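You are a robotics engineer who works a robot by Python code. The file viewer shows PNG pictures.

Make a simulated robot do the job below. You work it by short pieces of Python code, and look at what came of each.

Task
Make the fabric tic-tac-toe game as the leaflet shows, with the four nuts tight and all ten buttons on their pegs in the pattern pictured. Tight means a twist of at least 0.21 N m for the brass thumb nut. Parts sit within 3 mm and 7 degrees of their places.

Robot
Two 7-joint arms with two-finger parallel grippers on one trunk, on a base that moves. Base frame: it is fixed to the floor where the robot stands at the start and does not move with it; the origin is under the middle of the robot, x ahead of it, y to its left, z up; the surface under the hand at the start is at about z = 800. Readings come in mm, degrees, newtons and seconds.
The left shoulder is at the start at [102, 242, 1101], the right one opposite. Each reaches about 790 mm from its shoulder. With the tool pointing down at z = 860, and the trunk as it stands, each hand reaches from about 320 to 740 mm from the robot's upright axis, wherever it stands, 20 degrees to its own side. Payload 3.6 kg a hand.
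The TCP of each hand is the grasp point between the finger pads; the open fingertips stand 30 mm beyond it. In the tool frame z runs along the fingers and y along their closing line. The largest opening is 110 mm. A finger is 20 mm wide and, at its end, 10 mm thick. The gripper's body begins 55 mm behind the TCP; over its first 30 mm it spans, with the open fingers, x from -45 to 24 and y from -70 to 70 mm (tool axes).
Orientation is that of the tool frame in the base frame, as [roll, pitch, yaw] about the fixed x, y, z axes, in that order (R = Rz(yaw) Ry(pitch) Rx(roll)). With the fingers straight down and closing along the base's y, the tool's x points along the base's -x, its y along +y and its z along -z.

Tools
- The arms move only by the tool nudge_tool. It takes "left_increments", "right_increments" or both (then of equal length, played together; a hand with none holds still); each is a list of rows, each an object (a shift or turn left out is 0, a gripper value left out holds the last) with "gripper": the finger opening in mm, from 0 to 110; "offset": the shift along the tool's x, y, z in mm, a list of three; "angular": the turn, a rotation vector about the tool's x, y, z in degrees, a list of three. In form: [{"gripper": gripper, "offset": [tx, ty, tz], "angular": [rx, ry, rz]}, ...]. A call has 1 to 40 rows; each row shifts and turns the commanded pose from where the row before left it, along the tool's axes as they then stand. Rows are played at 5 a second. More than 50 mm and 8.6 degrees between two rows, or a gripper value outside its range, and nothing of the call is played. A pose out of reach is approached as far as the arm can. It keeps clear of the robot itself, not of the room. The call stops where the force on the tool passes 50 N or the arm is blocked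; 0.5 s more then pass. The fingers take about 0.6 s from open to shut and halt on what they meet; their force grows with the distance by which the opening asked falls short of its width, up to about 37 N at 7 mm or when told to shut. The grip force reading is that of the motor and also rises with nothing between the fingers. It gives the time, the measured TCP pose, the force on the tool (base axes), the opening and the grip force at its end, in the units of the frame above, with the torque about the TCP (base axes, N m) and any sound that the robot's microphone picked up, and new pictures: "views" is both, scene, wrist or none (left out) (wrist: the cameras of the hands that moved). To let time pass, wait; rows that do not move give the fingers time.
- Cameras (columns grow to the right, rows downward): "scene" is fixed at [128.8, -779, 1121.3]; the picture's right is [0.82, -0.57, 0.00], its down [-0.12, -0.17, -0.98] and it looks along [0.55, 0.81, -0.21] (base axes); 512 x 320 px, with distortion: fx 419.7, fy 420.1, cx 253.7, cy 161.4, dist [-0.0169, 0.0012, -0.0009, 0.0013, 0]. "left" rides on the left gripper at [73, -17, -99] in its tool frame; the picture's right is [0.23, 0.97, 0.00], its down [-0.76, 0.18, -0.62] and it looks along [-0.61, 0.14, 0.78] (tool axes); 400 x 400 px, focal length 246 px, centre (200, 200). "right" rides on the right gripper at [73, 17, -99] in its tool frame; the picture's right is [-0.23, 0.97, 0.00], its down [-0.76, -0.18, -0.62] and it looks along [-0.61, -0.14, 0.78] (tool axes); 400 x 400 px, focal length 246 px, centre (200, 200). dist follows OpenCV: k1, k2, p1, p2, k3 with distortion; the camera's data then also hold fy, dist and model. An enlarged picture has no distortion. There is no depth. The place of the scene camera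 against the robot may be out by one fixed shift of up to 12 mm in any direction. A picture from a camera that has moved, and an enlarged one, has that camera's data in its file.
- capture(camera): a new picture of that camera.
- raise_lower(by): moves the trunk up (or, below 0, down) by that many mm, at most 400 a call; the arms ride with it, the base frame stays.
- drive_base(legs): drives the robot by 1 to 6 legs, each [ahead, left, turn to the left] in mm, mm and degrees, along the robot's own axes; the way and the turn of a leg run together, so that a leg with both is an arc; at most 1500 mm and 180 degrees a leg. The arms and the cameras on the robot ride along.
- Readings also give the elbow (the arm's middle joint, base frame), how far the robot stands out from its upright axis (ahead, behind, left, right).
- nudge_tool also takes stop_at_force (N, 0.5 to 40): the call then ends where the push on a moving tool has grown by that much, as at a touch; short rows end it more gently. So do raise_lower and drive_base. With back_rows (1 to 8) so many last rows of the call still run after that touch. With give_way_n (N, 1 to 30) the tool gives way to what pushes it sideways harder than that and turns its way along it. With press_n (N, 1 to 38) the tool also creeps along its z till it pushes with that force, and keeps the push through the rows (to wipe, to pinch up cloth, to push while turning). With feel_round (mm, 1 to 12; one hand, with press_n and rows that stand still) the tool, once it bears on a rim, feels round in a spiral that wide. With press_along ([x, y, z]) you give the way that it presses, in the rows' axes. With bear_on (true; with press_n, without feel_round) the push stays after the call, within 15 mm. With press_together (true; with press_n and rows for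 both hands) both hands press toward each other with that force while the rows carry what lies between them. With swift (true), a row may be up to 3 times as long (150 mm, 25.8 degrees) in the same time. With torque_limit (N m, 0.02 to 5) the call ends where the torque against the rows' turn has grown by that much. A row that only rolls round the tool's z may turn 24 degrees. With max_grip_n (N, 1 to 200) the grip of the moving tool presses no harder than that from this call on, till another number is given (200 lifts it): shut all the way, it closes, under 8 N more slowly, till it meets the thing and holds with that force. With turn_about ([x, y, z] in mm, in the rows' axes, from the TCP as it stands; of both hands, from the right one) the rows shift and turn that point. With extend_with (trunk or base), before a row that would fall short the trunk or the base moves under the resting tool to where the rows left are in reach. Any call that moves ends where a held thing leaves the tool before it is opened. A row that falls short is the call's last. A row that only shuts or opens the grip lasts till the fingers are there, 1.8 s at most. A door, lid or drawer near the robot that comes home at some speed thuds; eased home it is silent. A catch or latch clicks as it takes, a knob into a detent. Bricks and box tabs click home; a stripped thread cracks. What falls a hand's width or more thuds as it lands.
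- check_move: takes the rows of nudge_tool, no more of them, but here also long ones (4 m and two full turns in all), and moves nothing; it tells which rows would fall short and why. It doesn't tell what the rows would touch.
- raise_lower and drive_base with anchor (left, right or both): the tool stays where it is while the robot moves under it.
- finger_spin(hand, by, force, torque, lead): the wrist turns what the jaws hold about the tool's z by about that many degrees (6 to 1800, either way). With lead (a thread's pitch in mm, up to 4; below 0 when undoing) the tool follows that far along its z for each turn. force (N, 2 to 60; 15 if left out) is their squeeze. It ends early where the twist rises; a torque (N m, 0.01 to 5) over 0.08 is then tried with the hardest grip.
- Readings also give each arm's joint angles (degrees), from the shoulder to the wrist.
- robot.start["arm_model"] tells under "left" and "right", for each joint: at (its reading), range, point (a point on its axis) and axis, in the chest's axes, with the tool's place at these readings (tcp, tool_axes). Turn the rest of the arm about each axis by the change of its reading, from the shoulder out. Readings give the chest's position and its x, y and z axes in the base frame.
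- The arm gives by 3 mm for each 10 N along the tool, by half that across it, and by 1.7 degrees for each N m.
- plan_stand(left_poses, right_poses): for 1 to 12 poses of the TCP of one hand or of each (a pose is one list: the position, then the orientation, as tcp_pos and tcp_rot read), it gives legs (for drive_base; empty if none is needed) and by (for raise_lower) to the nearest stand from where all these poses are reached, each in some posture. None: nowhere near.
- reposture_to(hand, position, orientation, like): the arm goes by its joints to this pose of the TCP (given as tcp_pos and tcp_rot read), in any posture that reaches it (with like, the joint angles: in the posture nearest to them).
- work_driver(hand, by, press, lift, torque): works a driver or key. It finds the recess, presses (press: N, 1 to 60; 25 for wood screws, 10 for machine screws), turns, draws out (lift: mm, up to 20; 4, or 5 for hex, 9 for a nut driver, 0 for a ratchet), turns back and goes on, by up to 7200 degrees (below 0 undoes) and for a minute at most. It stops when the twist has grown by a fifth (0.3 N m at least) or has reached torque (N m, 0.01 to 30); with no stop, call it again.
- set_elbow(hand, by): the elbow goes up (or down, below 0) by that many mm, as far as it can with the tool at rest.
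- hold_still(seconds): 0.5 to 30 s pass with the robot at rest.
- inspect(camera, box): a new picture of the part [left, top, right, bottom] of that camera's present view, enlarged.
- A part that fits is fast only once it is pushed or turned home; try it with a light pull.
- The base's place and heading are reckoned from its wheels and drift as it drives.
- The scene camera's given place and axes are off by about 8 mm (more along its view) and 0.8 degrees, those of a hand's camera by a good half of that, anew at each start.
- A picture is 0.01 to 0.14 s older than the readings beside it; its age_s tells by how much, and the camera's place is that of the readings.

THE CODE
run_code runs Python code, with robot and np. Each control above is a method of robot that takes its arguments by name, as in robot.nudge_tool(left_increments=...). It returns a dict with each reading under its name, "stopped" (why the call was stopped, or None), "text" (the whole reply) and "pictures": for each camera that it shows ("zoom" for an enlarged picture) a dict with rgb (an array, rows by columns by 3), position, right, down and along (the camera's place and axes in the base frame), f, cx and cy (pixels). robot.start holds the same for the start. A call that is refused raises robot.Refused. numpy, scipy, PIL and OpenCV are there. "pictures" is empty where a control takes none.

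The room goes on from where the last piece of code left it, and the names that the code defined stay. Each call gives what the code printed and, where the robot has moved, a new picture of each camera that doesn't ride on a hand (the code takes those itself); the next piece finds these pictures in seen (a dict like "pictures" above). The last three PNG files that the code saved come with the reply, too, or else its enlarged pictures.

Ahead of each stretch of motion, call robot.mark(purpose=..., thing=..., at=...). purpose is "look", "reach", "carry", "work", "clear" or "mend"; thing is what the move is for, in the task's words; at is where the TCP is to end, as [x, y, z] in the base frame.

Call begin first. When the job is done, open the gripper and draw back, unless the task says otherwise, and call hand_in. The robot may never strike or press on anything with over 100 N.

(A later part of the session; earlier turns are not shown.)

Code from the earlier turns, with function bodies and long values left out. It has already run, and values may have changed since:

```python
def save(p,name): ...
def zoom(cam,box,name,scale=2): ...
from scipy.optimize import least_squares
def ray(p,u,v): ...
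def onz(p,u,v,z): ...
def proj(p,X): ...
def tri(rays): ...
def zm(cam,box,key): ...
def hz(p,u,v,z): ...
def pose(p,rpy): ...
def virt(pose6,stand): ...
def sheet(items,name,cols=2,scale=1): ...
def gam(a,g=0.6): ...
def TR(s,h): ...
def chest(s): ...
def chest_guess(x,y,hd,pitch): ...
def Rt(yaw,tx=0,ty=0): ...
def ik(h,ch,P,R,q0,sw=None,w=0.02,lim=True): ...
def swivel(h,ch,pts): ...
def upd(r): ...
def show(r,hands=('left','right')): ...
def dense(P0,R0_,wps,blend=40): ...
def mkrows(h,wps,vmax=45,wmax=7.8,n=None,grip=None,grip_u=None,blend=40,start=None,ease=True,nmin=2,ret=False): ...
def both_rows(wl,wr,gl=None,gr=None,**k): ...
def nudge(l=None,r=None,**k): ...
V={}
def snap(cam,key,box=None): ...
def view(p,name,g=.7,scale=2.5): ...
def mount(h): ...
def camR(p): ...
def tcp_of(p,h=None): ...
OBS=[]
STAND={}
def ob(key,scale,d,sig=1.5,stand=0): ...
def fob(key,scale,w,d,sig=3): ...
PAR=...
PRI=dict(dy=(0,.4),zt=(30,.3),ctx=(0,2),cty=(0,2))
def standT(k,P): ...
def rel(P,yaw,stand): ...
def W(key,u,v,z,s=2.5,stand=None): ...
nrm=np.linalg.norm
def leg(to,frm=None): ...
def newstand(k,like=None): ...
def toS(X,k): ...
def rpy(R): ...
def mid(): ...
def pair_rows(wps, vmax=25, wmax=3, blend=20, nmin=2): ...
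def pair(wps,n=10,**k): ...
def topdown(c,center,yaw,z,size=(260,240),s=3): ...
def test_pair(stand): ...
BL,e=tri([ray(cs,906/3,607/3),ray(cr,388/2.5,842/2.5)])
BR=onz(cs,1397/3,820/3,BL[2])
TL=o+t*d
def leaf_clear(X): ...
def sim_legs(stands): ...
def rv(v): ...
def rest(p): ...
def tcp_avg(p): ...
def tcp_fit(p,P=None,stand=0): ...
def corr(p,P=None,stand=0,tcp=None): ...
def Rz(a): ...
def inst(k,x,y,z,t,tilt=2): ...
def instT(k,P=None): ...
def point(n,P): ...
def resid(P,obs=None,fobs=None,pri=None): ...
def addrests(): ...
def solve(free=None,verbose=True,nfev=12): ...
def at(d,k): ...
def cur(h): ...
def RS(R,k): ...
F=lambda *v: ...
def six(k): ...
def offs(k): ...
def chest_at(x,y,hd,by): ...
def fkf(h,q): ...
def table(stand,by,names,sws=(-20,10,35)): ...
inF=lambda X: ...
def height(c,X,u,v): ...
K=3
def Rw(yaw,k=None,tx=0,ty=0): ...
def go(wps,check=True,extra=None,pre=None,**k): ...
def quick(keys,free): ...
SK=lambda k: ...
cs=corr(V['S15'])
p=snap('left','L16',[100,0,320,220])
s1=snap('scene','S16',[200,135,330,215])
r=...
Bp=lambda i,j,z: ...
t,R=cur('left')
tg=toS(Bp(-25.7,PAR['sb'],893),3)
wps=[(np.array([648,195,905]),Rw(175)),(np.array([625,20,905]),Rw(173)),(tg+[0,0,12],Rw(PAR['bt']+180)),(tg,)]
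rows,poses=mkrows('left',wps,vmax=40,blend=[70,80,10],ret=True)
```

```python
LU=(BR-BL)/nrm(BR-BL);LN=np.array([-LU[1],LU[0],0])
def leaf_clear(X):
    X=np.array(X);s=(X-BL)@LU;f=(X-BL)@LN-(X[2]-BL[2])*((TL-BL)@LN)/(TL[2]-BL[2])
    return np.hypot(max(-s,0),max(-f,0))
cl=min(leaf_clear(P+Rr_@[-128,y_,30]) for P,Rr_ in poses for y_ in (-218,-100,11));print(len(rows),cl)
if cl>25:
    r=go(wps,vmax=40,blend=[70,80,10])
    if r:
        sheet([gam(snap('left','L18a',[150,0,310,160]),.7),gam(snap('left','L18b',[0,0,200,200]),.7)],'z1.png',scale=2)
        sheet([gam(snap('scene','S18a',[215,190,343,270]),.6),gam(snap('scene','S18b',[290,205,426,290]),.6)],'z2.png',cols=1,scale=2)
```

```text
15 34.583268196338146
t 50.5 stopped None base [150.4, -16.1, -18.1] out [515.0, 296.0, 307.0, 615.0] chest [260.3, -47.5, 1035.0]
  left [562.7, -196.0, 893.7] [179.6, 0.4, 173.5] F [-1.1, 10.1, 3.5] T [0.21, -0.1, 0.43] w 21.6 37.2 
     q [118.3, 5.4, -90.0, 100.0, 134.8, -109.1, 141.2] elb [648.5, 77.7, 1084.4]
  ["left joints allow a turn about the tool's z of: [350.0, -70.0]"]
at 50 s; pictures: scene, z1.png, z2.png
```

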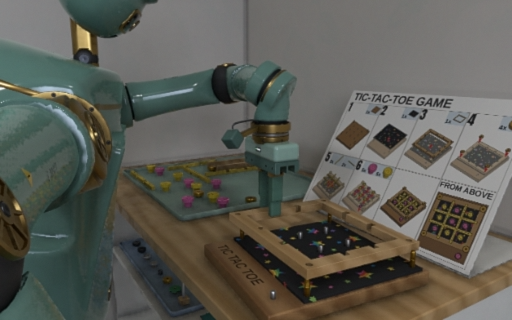

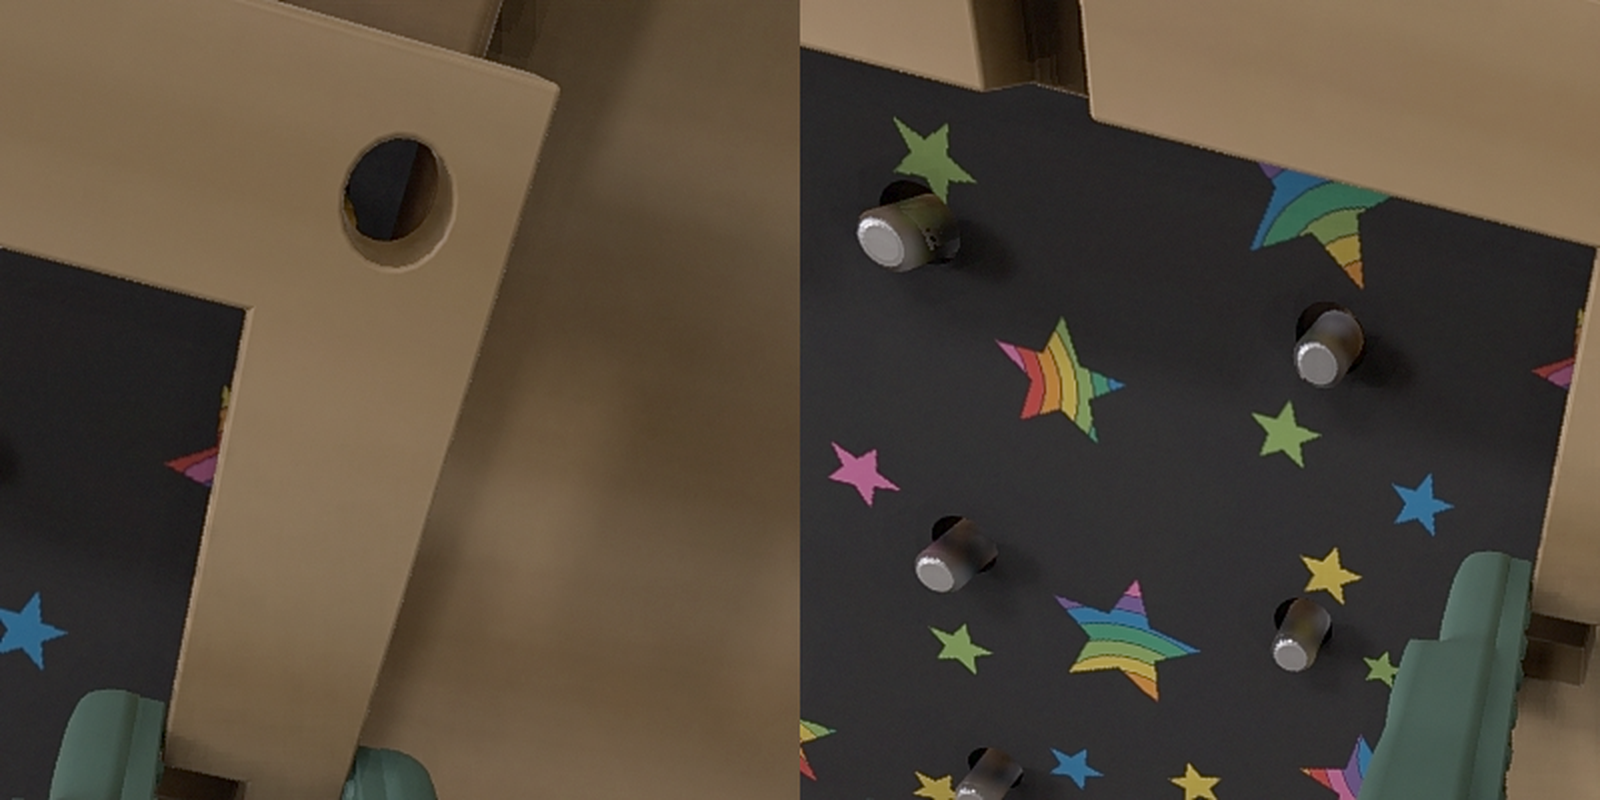

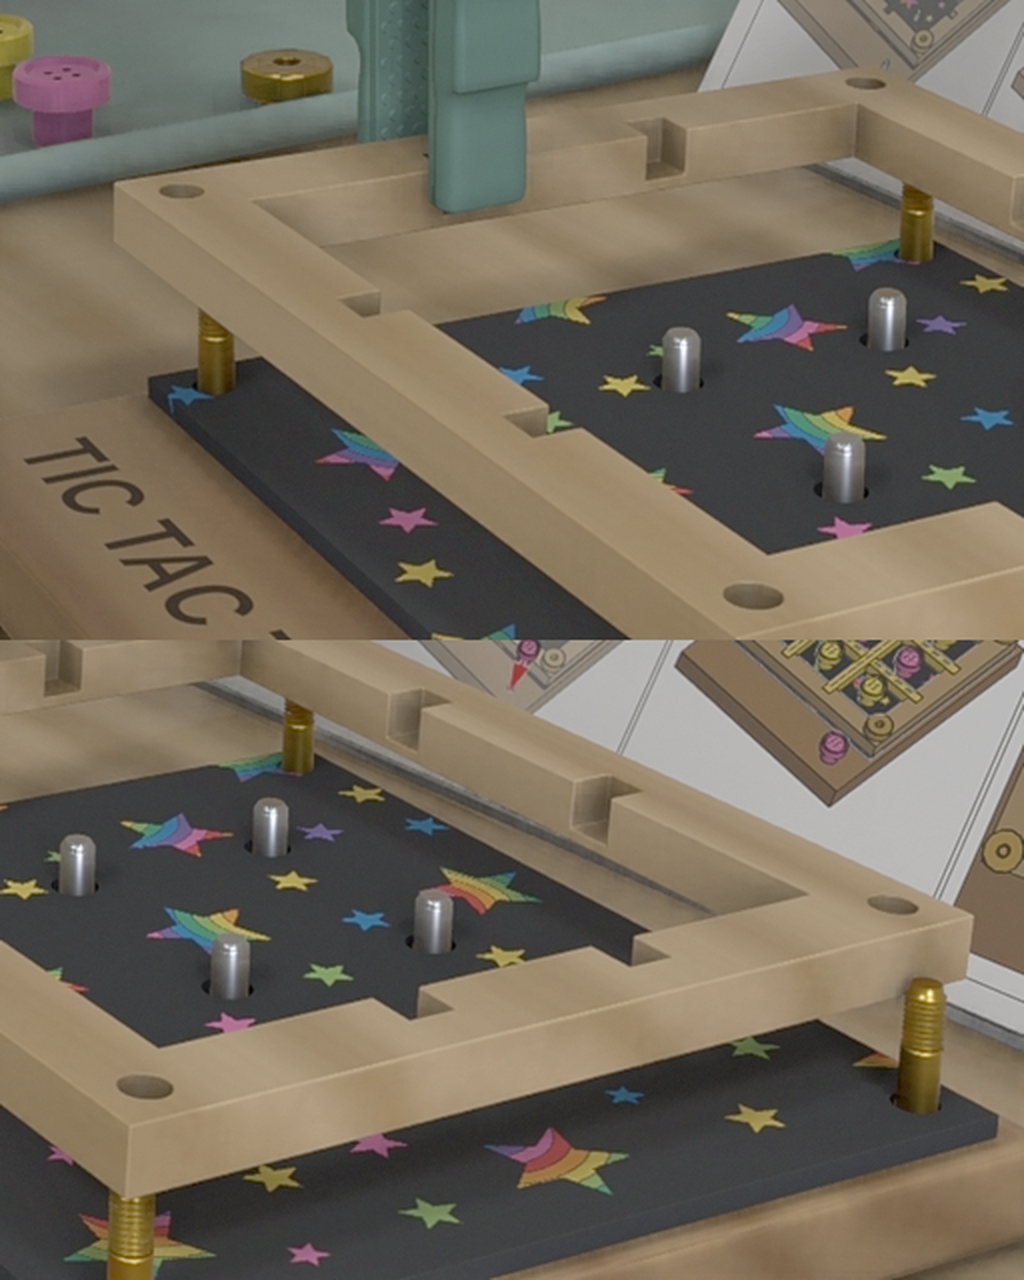

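```python
inst('18',574,-300,872,-7)
ob('L18a',2,at(dict(hNL=(398,201),cNL=(559,91),iNL=(251,308)),'18'),1.5,stand=3)
ob('L18b',2,dict(pNM=(81,241),pNL=(517,363),pMM=(135,574),pML=(492,655)),1.5,stand=3)
ob('S18a',2,{**at(dict(hNL=(182,191),hFL=(866,84),hNR=(753,595),cNL=(114,183),iNL=(254,201),iFL=(858,105),iNR=(770,553)),'18'),'pML':(681,331),'pFL':(888,292),'pMM':(845,439)},1.5)
ob('S18b',2,{**at(dict(hNR=(145,446),hFR=(893,264),cFR=(973,277),cNR=(130,486)),'18'),'sFR':(927,344),'pFM':(434,254)},1.5)
IK_=lambda k:['I'+k+a for a in 'xyztab']
quick(['S18a','S18b'],SK(3)+IK_('18'));offs('18')
c,Rc=instT('18')
for n in ('NL','FL','FR','NR'): print('stud',n,'in frame',Rc.T@(point('s'+n,PAR)-c))
t,R=tcp_fit(V['L18a'],stand=3);print('tcp in frame',Rc.T@(t-c),rpy(Rc.T@R))
print(robot.capture(camera='scene')['text'])
sheet([gam(snap('scene','S18c',[385,238,430,272]),.6),gam(snap('scene','S18d',[285,265,330,299]),.6),gam(snap('scene','S18e',[215,210,260,244]),.6),gam(snap('scene','S18f',[303,195,348,229]),.6)],'z1.png',scale=1.5)
```

```text
S3x=1.08(0.44) S3y=-6.83(0.59) S3t=-0.48(0.08) S3z=-0.81(0.59) I18x=577.43(0.26) I18y=-306.32(0.30) I18z=869.04(0.19) I18t=-6.38(0.05) I18a=1.32(0.06) I18b=1.08(0.07)
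rms 5.53 [('L18a', 'hNL@18', [-3.2, 4.4]), ('L18a', 'cNL@18', [2.0, -2.4]), ('L18a', 'iNL@18', [-6.6, 5.1]), ('L18b', 'pNM', [-1.2, -5.8]), ('L18b', 'pNL', [8.9, -10.5]), ('L18b', 'pMM', [5.2, 2.4]), ('L18b', 'pML', [10.6, -1.3]), ('S18a', 'iNL@18', [-2.7, 0.2]), ('S18a', 'pML', [-19.1, -2.1]), ('S18a', 'pFL', [-22.3, -3.4]), ('S18a', 'pMM', [-16.9, -5.8]), ('S18b', 'sFR', [-19.8, -10.6]), ('S18b', 'pFM', [-18.7, -4.9])]
in board [2.29, 4.76, 13.79] yaw 1.47 tilt 1.32 1.08
stud NL in frame [-90.8 100.7 -17.8]
stud FL in frame [ 91.9  96.  -13.8]
stud FR in frame [  86.5 -110.6   -9.7]
stud NR in frame [ -96.1 -106.   -13.6]
tcp in frame [-26.8 104.6  18.4] [-179.49, 1.44, 179.53]
taken
at 50 s; pictures: z1.png
```

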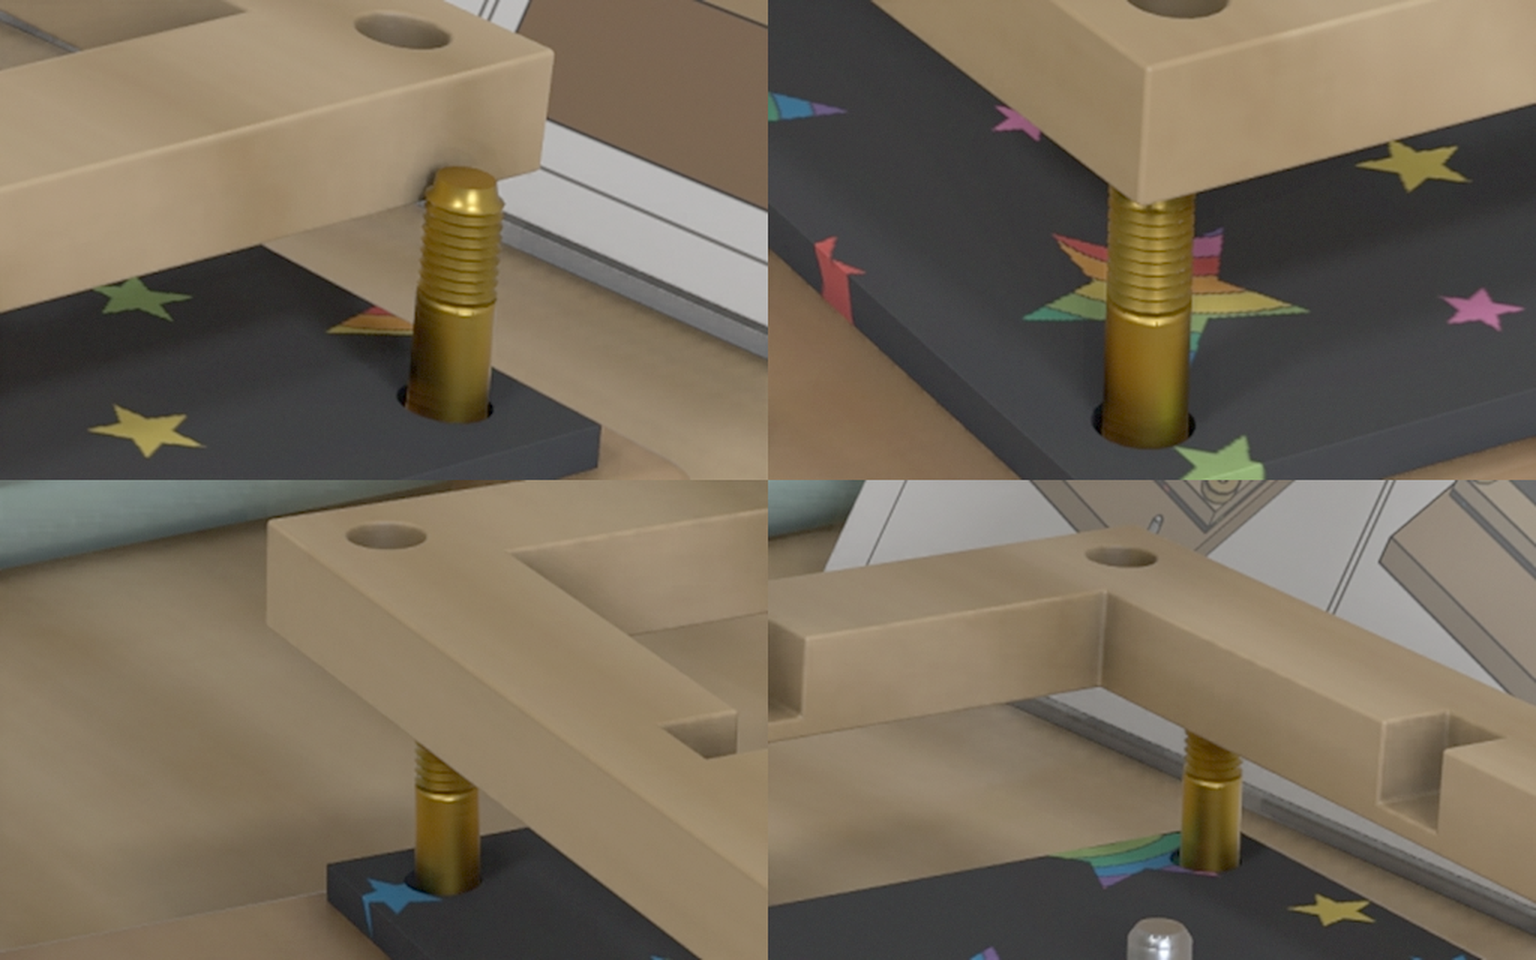

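```python
point1=point
def point(n,P):
    if '#' in n:
        n,k=n.split('#');P={**{a:P[a] for a in ('sa','sb','pa','pb','zs','zp','tx','ty','p10z')},'bx':P['B'+k+'x'],'by':P['B'+k+'y'],'bt':P['B'+k+'t']}
    if n=='p10': return np.array([P['bx'],P['by'],P['p10z']])+Rz(P['bt'])@[P['tx'],P['ty'],0]
    return point1(n,P)
q=Rz(-PAR['bt'])@[PAR.pop('p10x')-PAR['bx'],PAR.pop('p10y')-PAR['by'],0];PAR['tx'],PAR['ty']=q[:2];print(q)
EP=[0]
def newepoch(keep=()):
    k=str(EP[0]);EP[0]+=1
    for a in 'xyt': PAR['B'+k+a]=PAR['b'+a]
    for i,o in enumerate(OBS):
        if o[1][0] in 'sp' and '#' not in o[1] and o[0] not in keep: OBS[i]=(o[0],o[1]+'#'+k)+o[2:]
newepoch(keep=('L18a','L18b','S18a','S18b'))
ob('S18c',1.5,{'sFR':(466,179),'hFR@18':(403,31),'cFR@18':(553,51)},2)
BK=['bx','by','bt']
quick(['S18a','S18b','S18c'],SK(3)+IK_('18')+BK);offs('18')
c,Rc=instT('18')
for n in ('NL','FL','FR','NR'): print('stud',n,'in frame',Rc.T@(point('s'+n,PAR)-c))
t,R=tcp_fit(V['L18a'],stand=3);print('tcp in frame',Rc.T@(t-c),rpy(Rc.T@R))
```

```text
[-131.6  -84.9    0. ]
S3x=0.91(0.45) S3y=-6.90(0.52) S3t=-0.54(0.07) S3z=0.22(0.42) I18x=577.33(0.26) I18y=-306.72(0.25) I18z=869.21(0.17) I18t=-6.43(0.05) I18a=1.31(0.05) I18b=1.08(0.06) bx=576.19(0.23) by=-316.32(0.20) bt=-9.42(0.12)
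rms 0.75 [('L18a', 'cNL@18', [1.5, -2.4])]
in board [-0.44, 9.65, 13.96] yaw 2.99 tilt 1.31 1.08
stud NL in frame [-85.6  98.  -17.8]
stud FL in frame [ 96.9  88.5 -13.7]
stud FR in frame [  86.  -117.9   -9.7]
stud NR in frame [ -96.4 -108.4  -13.8]
tcp in frame [-27.  103.9  22.5] [-179.3, 1.62, 179.45]
at 50 s; pictures: none, as the robot has not moved
```

```python
def inhand(key,k):
    t,R=tcp_fit(V[key],stand=K);c,Rc=instT(k);return Rc.T@(t-c),Rc.T@R
def tcp_for(ih,c,Rc):
    Rs,ts=standT(K,PAR);return Rs.T@(c+Rc@ih[0]-ts),Rs.T@Rc@ih[1]
ih=inhand('L18a','18');t,R=tcp_fit(V['L18a'])
st0=(t+[0,-1.5,-1.2],Rz(-.8)@R)
tg=tcp_for(ih,Bp(0,0,874),Rz(PAR['bt']));print(tg[0]-t,rpy(tg[1]))
robot.mark(purpose='mend',thing='frame',at=tg[0].tolist())
r=go([(st0[0]+[0,1,6],Rz(.3)@rv([-1.3,-1.1,0])@st0[1]),tg],start=st0,vmax=4,wmax=1,blend=2)
def frame_pics(k):
    sheet([gam(snap('left','L%da'%k,[150,0,310,160]),.7),gam(snap('left','L%db'%k,[0,0,200,200]),.7)],'z1.png',scale=2)
    sheet([gam(snap('scene','S%da'%k,[215,190,343,270]),.6),gam(snap('scene','S%db'%k,[290,205,426,290]),.6)],'z2.png',cols=1,scale=2)
if r: frame_pics(19)
```

```text
[ 4.1 -8.4  2.1] [-179.3, 1.62, 170.56]
t 52.1 stopped None base [150.4, -16.2, -18.1] out [516.0, 296.0, 307.0, 615.0] chest [260.7, -47.9, 1034.9]
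  left [568.9, -201.9, 896.8] [-179.2, 1.3, 171.7] F [1.0, 5.8, -1.4] T [0.36, 0.0, 0.55] w 21.6 37.5 
     q [117.9, 5.3, -89.2, 99.3, 133.2, -109.0, 138.9] elb [645.3, 75.8, 1079.5]
  ["left joints allow a turn about the tool's z of: [340.0, -80.0]"]
at 52 s; pictures: scene, z1.png, z2.png
```

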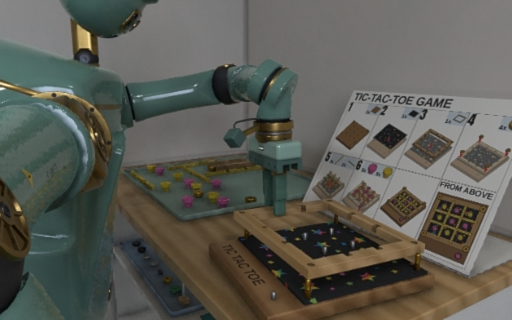

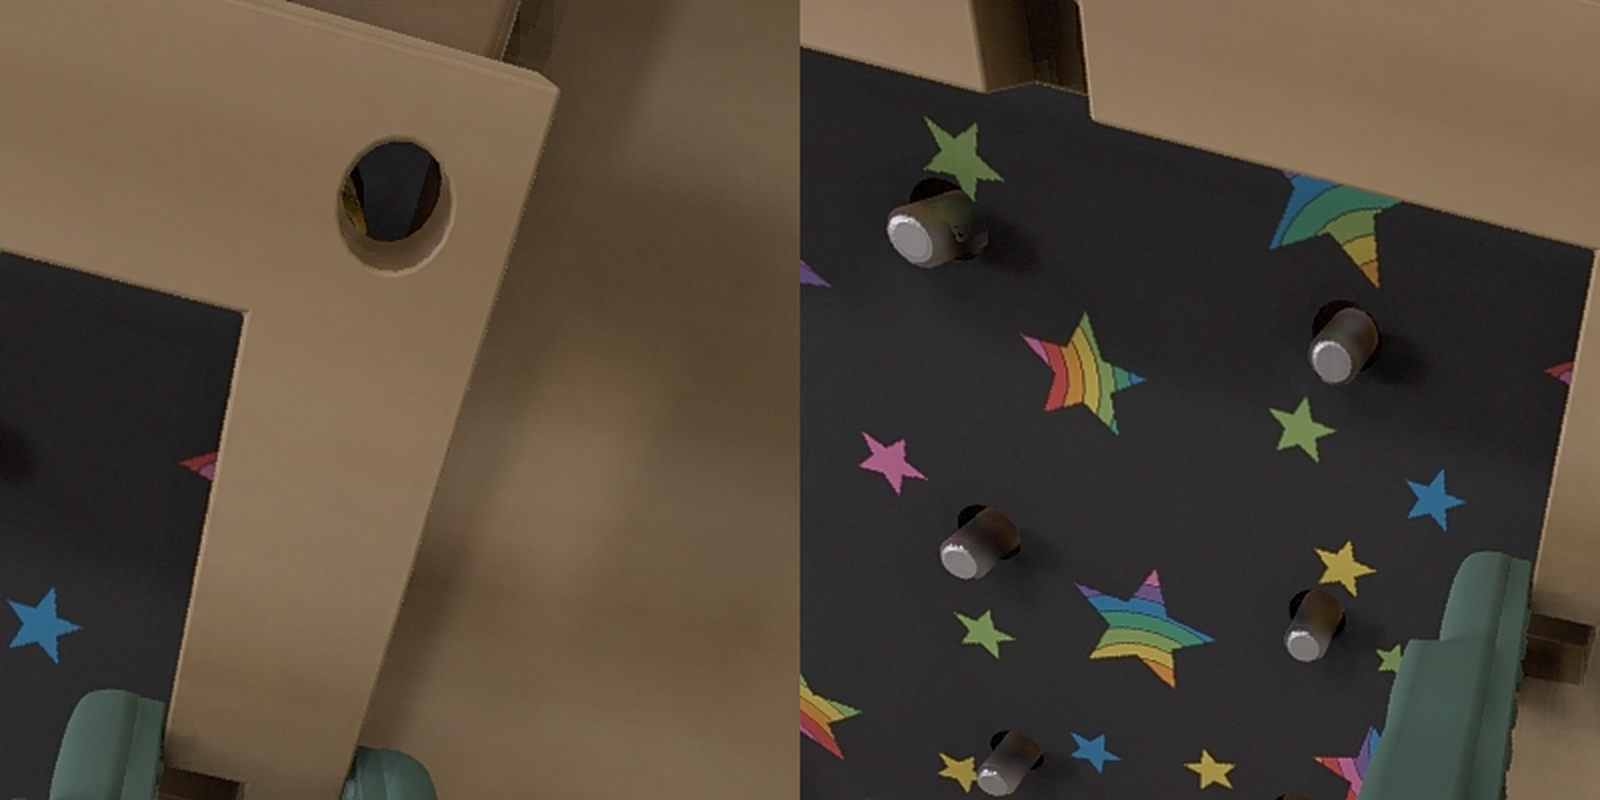

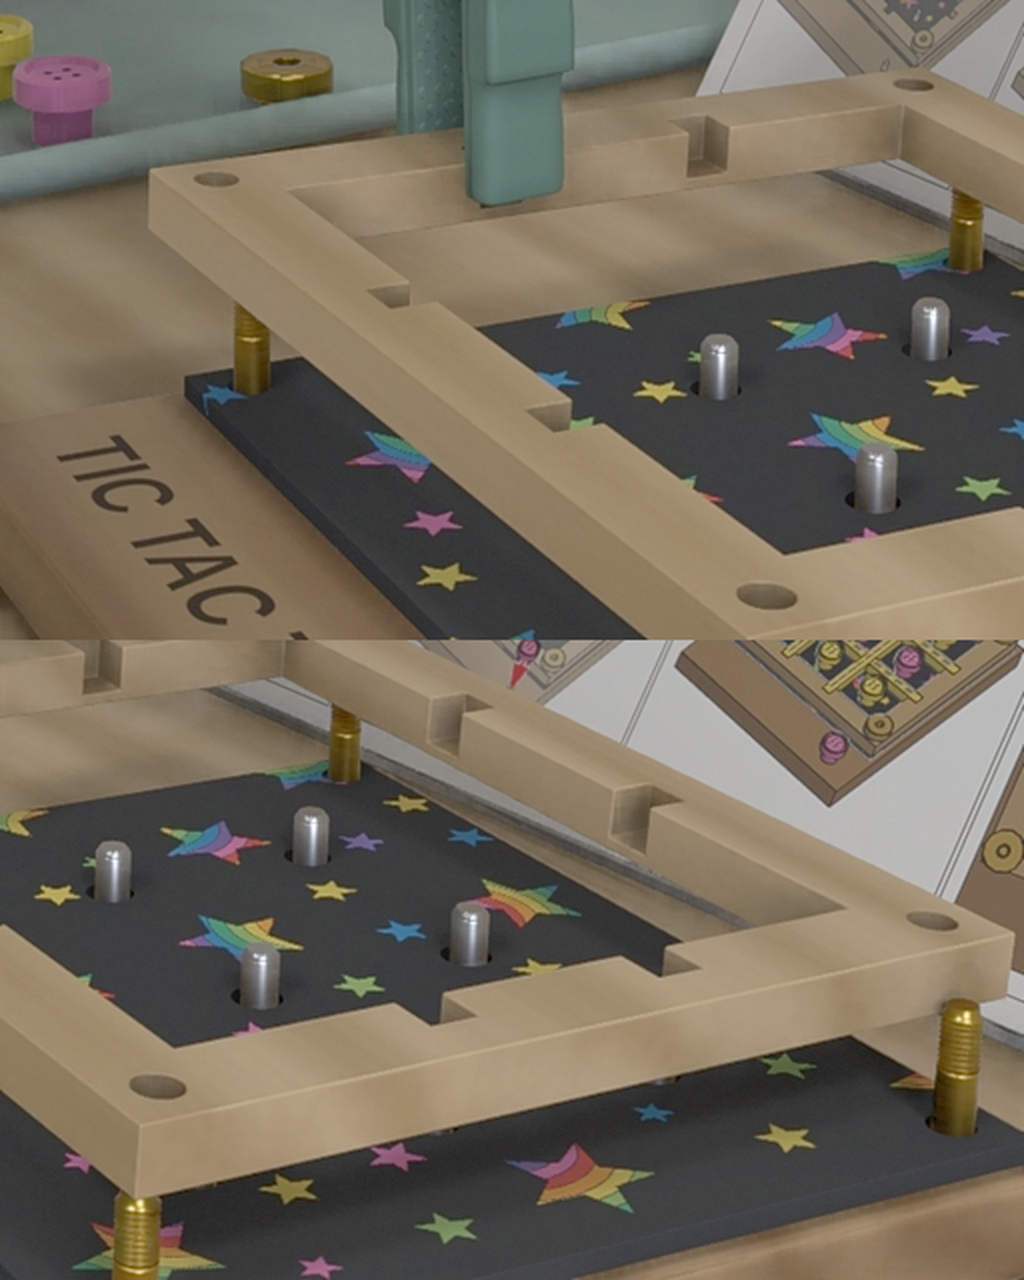

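```python
newepoch();inst('19',581,-315,872,-8.5)
ob('L19a',2,at(dict(hNL=(396,205),cNL=(560,93),iNL=(247,313)),'19'),1.5,stand=3)
ob('L19b',2,dict(pNM=(111,238),pNL=(531,360),pMM=(159,562),pML=(505,645),pFM=(193,781)),1.5,stand=3)
ob('S19a',2,{**at(dict(hNL=(216,179),hFL=(913,85),hNR=(767,596),cNL=(150,170),iNL=(289,191),iFL=(903,106),iNR=(785,552)),'19'),'pML':(719,338),'pFL':(931,301),'pMM':(877,448)},1.5)
ob('S19b',2,{**at(dict(hNR=(158,446),hFR=(931,281),cFR=(1014,295),cNR=(139,488)),'19'),'sFR':(962,364),'pFM':(470,266)},1.5)
quick(['S19a','S19b'],SK(3)+IK_('19')+BK);offs('19')
c,Rc=instT('19')
for n in ('NL','FL','FR','NR'): print('stud',n,'in frame',Rc.T@(point('s'+n,PAR)-c))
t,R=tcp_fit(V['L19a'],stand=3);print('tcp in frame',Rc.T@(t-c),rpy(Rc.T@R))
sheet([gam(snap('scene','S19c',[388,240,433,274]),.6),gam(snap('scene','S19d',[260,190,305,224]),.6),gam(snap('left','L19c',[150,115,250,215]),.5),gam(snap('left','L19d'),.6)],'z1.png',scale=1.5)
```

```text
S3x=0.99(0.38) S3y=-6.49(0.44) S3t=-0.56(0.06) S3z=0.35(0.37) I19x=579.31(0.27) I19y=-314.17(0.28) I19z=870.90(0.18) I19t=-8.27(0.05) I19a=1.74(0.06) I19b=1.42(0.07) bx=578.26(0.25) by=-323.14(0.23) bt=-11.53(0.12)
rms 0.78 [('L18a', 'cNL@18', [1.5, -2.5]), ('S19a', 'iNL@19', [-2.4, -0.4]), ('S19a', 'iNR@19', [-0.5, 2.3])]
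in board [-0.76, 9.0, 15.65] yaw 3.26 tilt 1.74 1.42
stud NL in frame [-84.6  98.9 -20.7]
stud FL in frame [ 97.8  88.6 -15.2]
stud FR in frame [  86.  -117.8  -10. ]
stud NR in frame [ -96.4 -107.5  -15.6]
tcp in frame [-27.7 104.6  22.8] [-177.75, 3.0, 179.43]
at 52 s; pictures: z1.png
```

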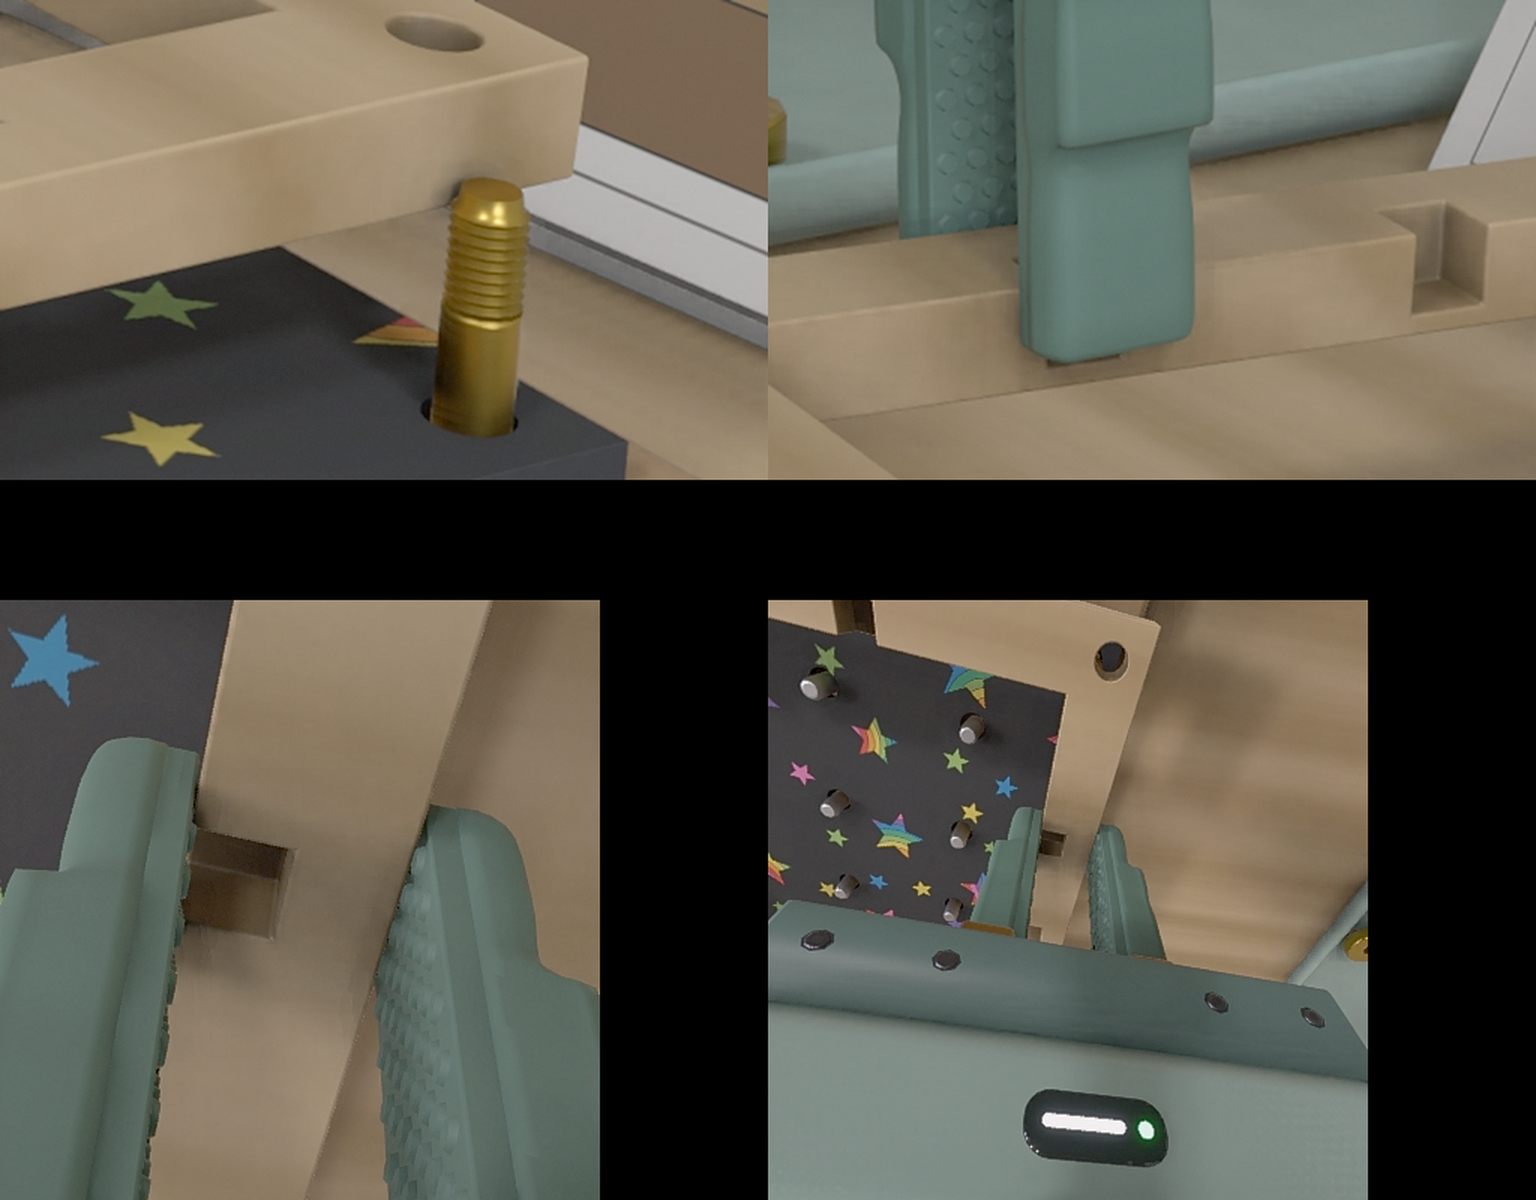

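```python
ih=inhand('L19a','19');t,R=tcp_fit(V['L19a'])
st0=(t+[0,-.9,0],Rz(-.9)@R)
tg=tcp_for(ih,Bp(0,0,888),Rz(PAR['bt']));print(tg[0]-t,rpy(tg[1]))
R1_=Rz(1.9)@st0[1];p1=st0[0]+[0,3.5,0]
robot.mark(purpose='mend',thing='frame',at=tg[0].tolist())
rows=mkrows('left',[(p1,R1_)],start=st0,n=2,ease=False)+[{'offset':[0,0,0]}]
R2_=rv([-1.7,-1.4,0])@R1_
r=go([(p1+[0,0,17],R2_),tg],start=(p1,R1_),pre=rows,vmax=6,wmax=1.2,blend=2)
def frame_pics(k,dv=0):
    sheet([gam(snap('left','L%da'%k,[150,0,310,160]),.7),gam(snap('left','L%db'%k,[0,0,200,200]),.7)],'z1.png',scale=2)
    sheet([gam(snap('scene','S%da'%k,[215,190+dv,343,270+dv]),.6),gam(snap('scene','S%db'%k,[292,210+dv,432,297+dv]),.6)],'z2.png',cols=1,scale=2)
if r: frame_pics(20,-4)
```

```text
[ 4.5 -7.7 13.5] [-177.75, 3.0, 168.46]
t 54.6 stopped None base [150.4, -16.2, -18.1] out [518.0, 296.0, 306.0, 615.0] chest [259.1, -50.1, 1033.9]
  left [573.7, -211.1, 910.8] [-177.3, 2.9, 168.5] F [-0.4, 0.0, -1.0] T [0.14, 0.02, -0.01] w 21.3 36.9 
     q [117.9, 5.0, -86.6, 98.2, 132.3, -110.4, 136.0] elb [647.7, 74.2, 1081.2]
  ["left joints allow a turn about the tool's z of: [340.0, -80.0]"]
at 55 s; pictures: scene, z1.png, z2.png
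```

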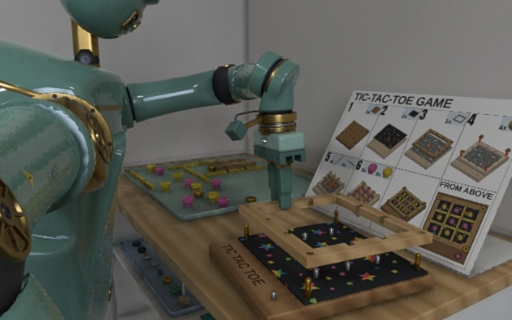

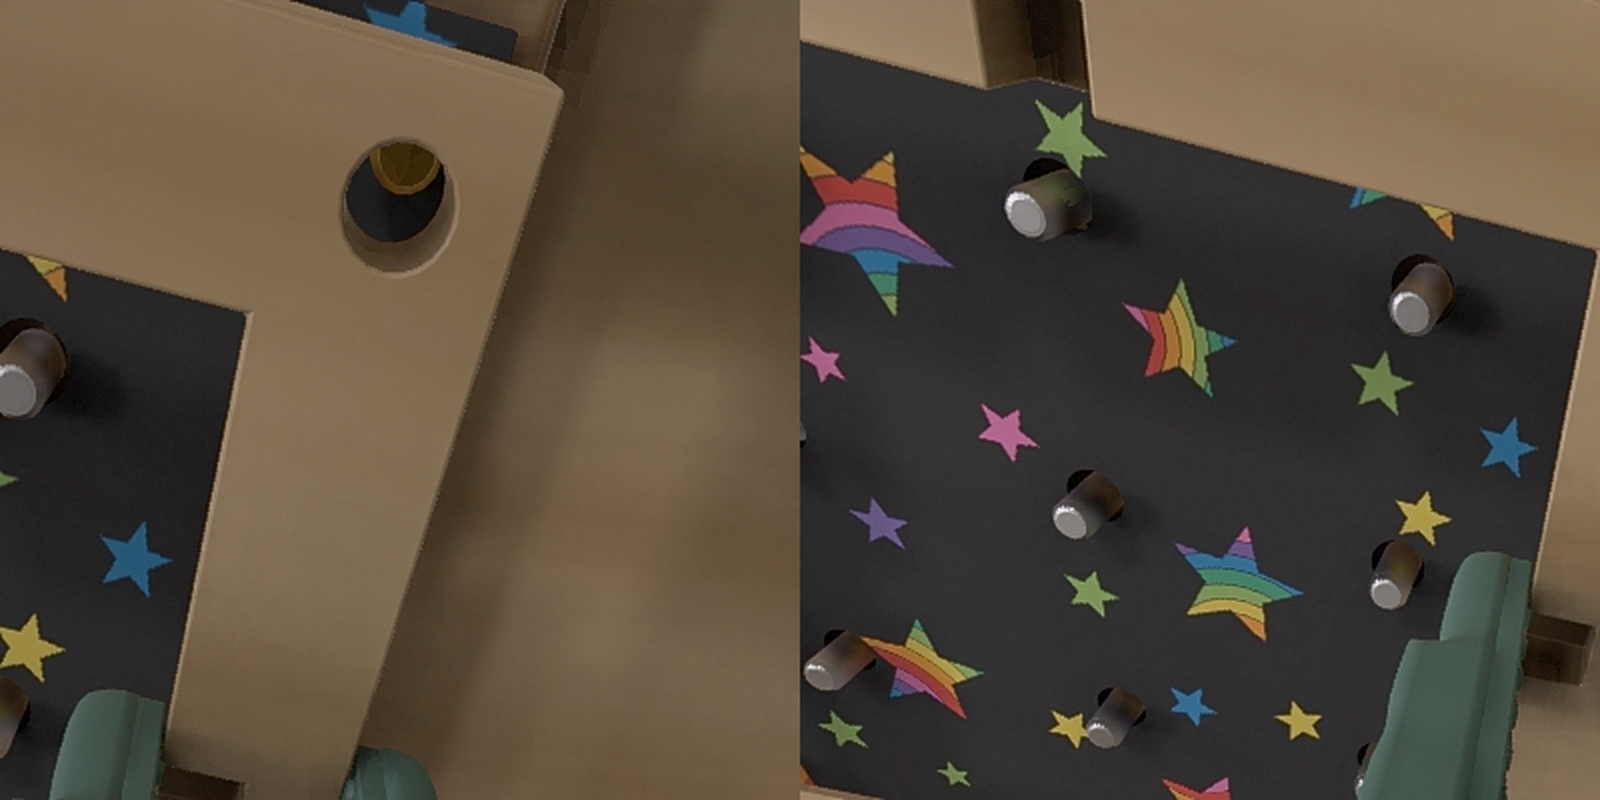

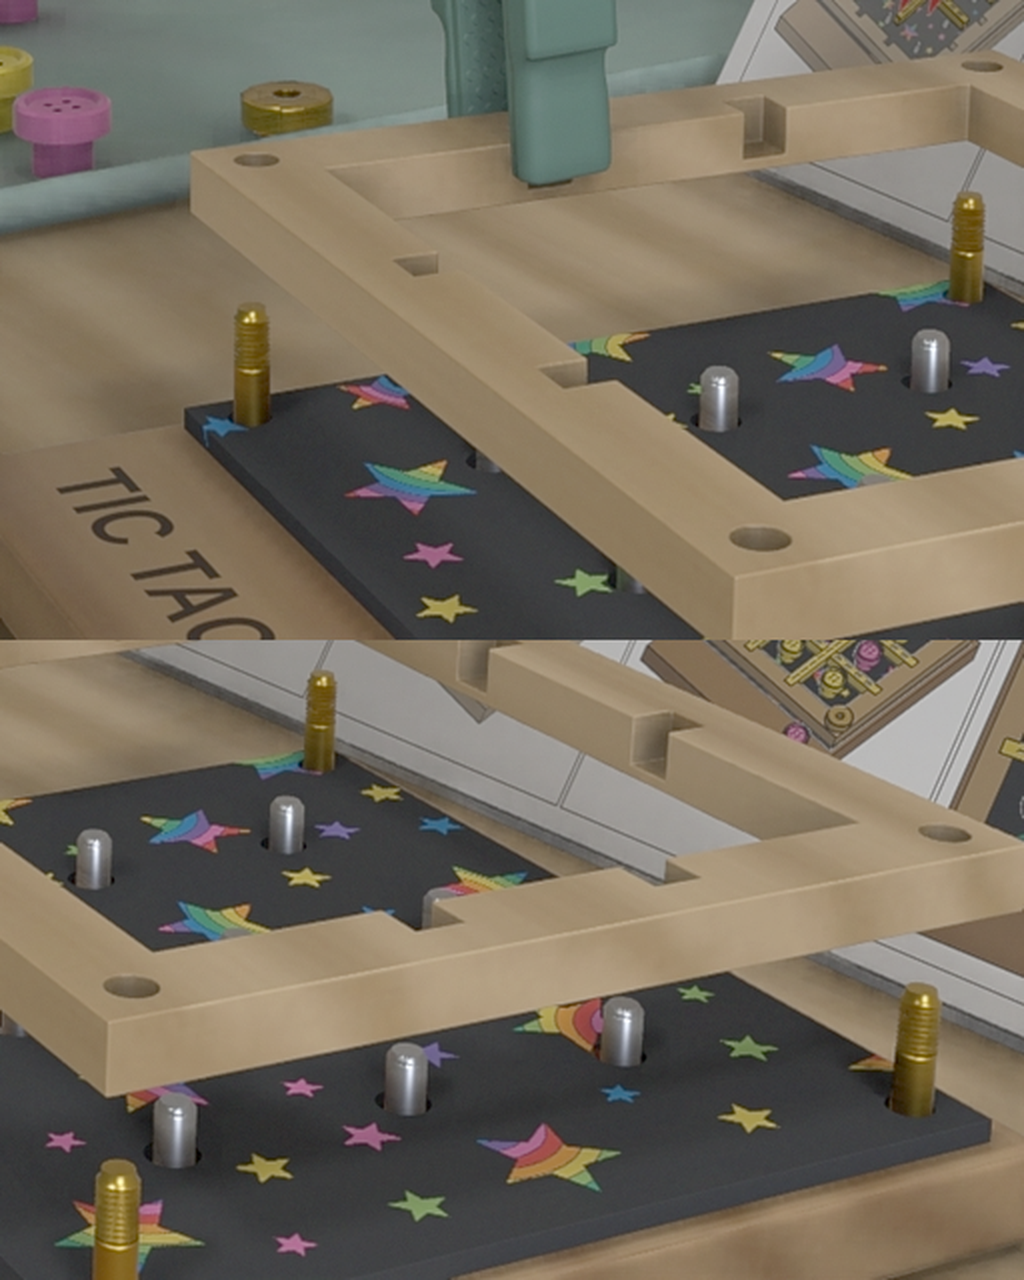

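```python
inst('20',578,-323,888,-11.5)
ob('L20a',2,{**at(dict(hNL=(400,205),cNL=(565,96),iNL=(250,314)),'20'),'sNL':(405,157)},1.5,stand=3)
ob('L20b',2,dict(pNM=(224,213),pNL=(609,313),pMM=(271,522),pML=(586,594),pFM=(304,732),pFR=(21,674)),1.5,stand=3)
ob('S20a',2,{**at(dict(hNL=(256,160),hFL=(982,66),hNR=(760,538),cNL=(191,152),iNL=(328,169),iFL=(970,86),iNR=(783,500),cNR=(734,577)),'20'),'pML':(719,370),'pFL':(931,333),'sNL':(251,306),'sFL':(970,195)},1.5)
ob('S20b',2,{**at(dict(hNR=(131,346),hFR=(945,193),cNR=(107,382)),'20'),'sFR':(920,348),'sNR':(118,526),'pNR':(176,459),'pMR':(407,409),'pFR':(624,362)},1.5)
quick(['S19a','S19b','S20a','S20b'],SK(3)+IK_('20')+IK_('19')+BK);offs('20')
c,Rc=instT('20')
for n in ('NL','FL','FR','NR'): print('stud',n,'from hole',Rz(-PAR['bt'])@(point('s'+n,PAR)-point('h'+n+'@20',PAR)))
ih=inhand('L20a','20');print('tcp in frame',ih[0],rpy(ih[1]))
```

```text
S3x=1.06(0.34) S3y=-6.23(0.38) S3t=-0.56(0.05) S3z=0.46(0.33) I20x=578.22(0.20) I20y=-325.01(0.22) I20z=888.36(0.16) I20t=-11.74(0.04) I20a=-0.25(0.06) I20b=0.41(0.07) I19x=579.32(0.21) I19y=-314.16(0.23) I19z=870.90(0.16) I19t=-8.27(0.05) I19a=1.75(0.06) I19b=1.42(0.07) bx=578.15(0.15) by=-323.25(0.14) bt=-11.65(0.05)
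rms 0.81 [('L18a', 'cNL@18', [1.4, -2.5]), ('S19a', 'iNL@19', [-2.3, -0.4]), ('S19a', 'iNR@19', [-0.5, 2.3]), ('L20a', 'hNL@20', [-1.0, 3.7]), ('S20a', 'iNL@20', [-2.4, 0.2])]
in board [0.42, -1.71, 33.11] yaw -0.09 tilt -0.25 0.41
stud NL from hole [ -0.6   1.6 -33.1]
stud FL from hole [ -0.6   1.9 -32. ]
stud FR from hole [ -0.3   1.9 -33.1]
stud NR from hole [ -0.3   1.6 -34.3]
tcp in frame [-27.9 104.7  22.9] [-177.64, 3.29, 179.75]
at 55 s; pictures: none, as the robot has not moved
```

```python
t,R=tcp_fit(V['L20a']);tg=tcp_for(ih,Bp(0,0,PAR['zs']+16.5),Rz(PAR['bt']))
robot.mark(purpose='carry',thing='frame',at=(tg[0]-[0,0,29]).tolist())
r=go([(tg[0]+[0,0,8],tg[1]),tg],start=(t,R),vmax=6,blend=3)
if r: frame_pics(21,0)
```

```text
t 55.7 stopped None base [150.4, -16.2, -18.1] out [517.0, 296.0, 306.0, 615.0] chest [259.2, -50.1, 1033.9]
  left [573.2, -208.9, 895.6] [-177.4, 3.1, 168.7] F [-0.2, -0.3, -1.8] T [0.18, -0.01, 0.02] w 21.3 36.9 
     q [116.3, 5.3, -87.6, 99.3, 129.8, -109.3, 136.1] elb [648.2, 75.1, 1071.5]
  ["left joints allow a turn about the tool's z of: [340.0, -80.0]"]
at 56 s; pictures: scene, z1.png, z2.png
```

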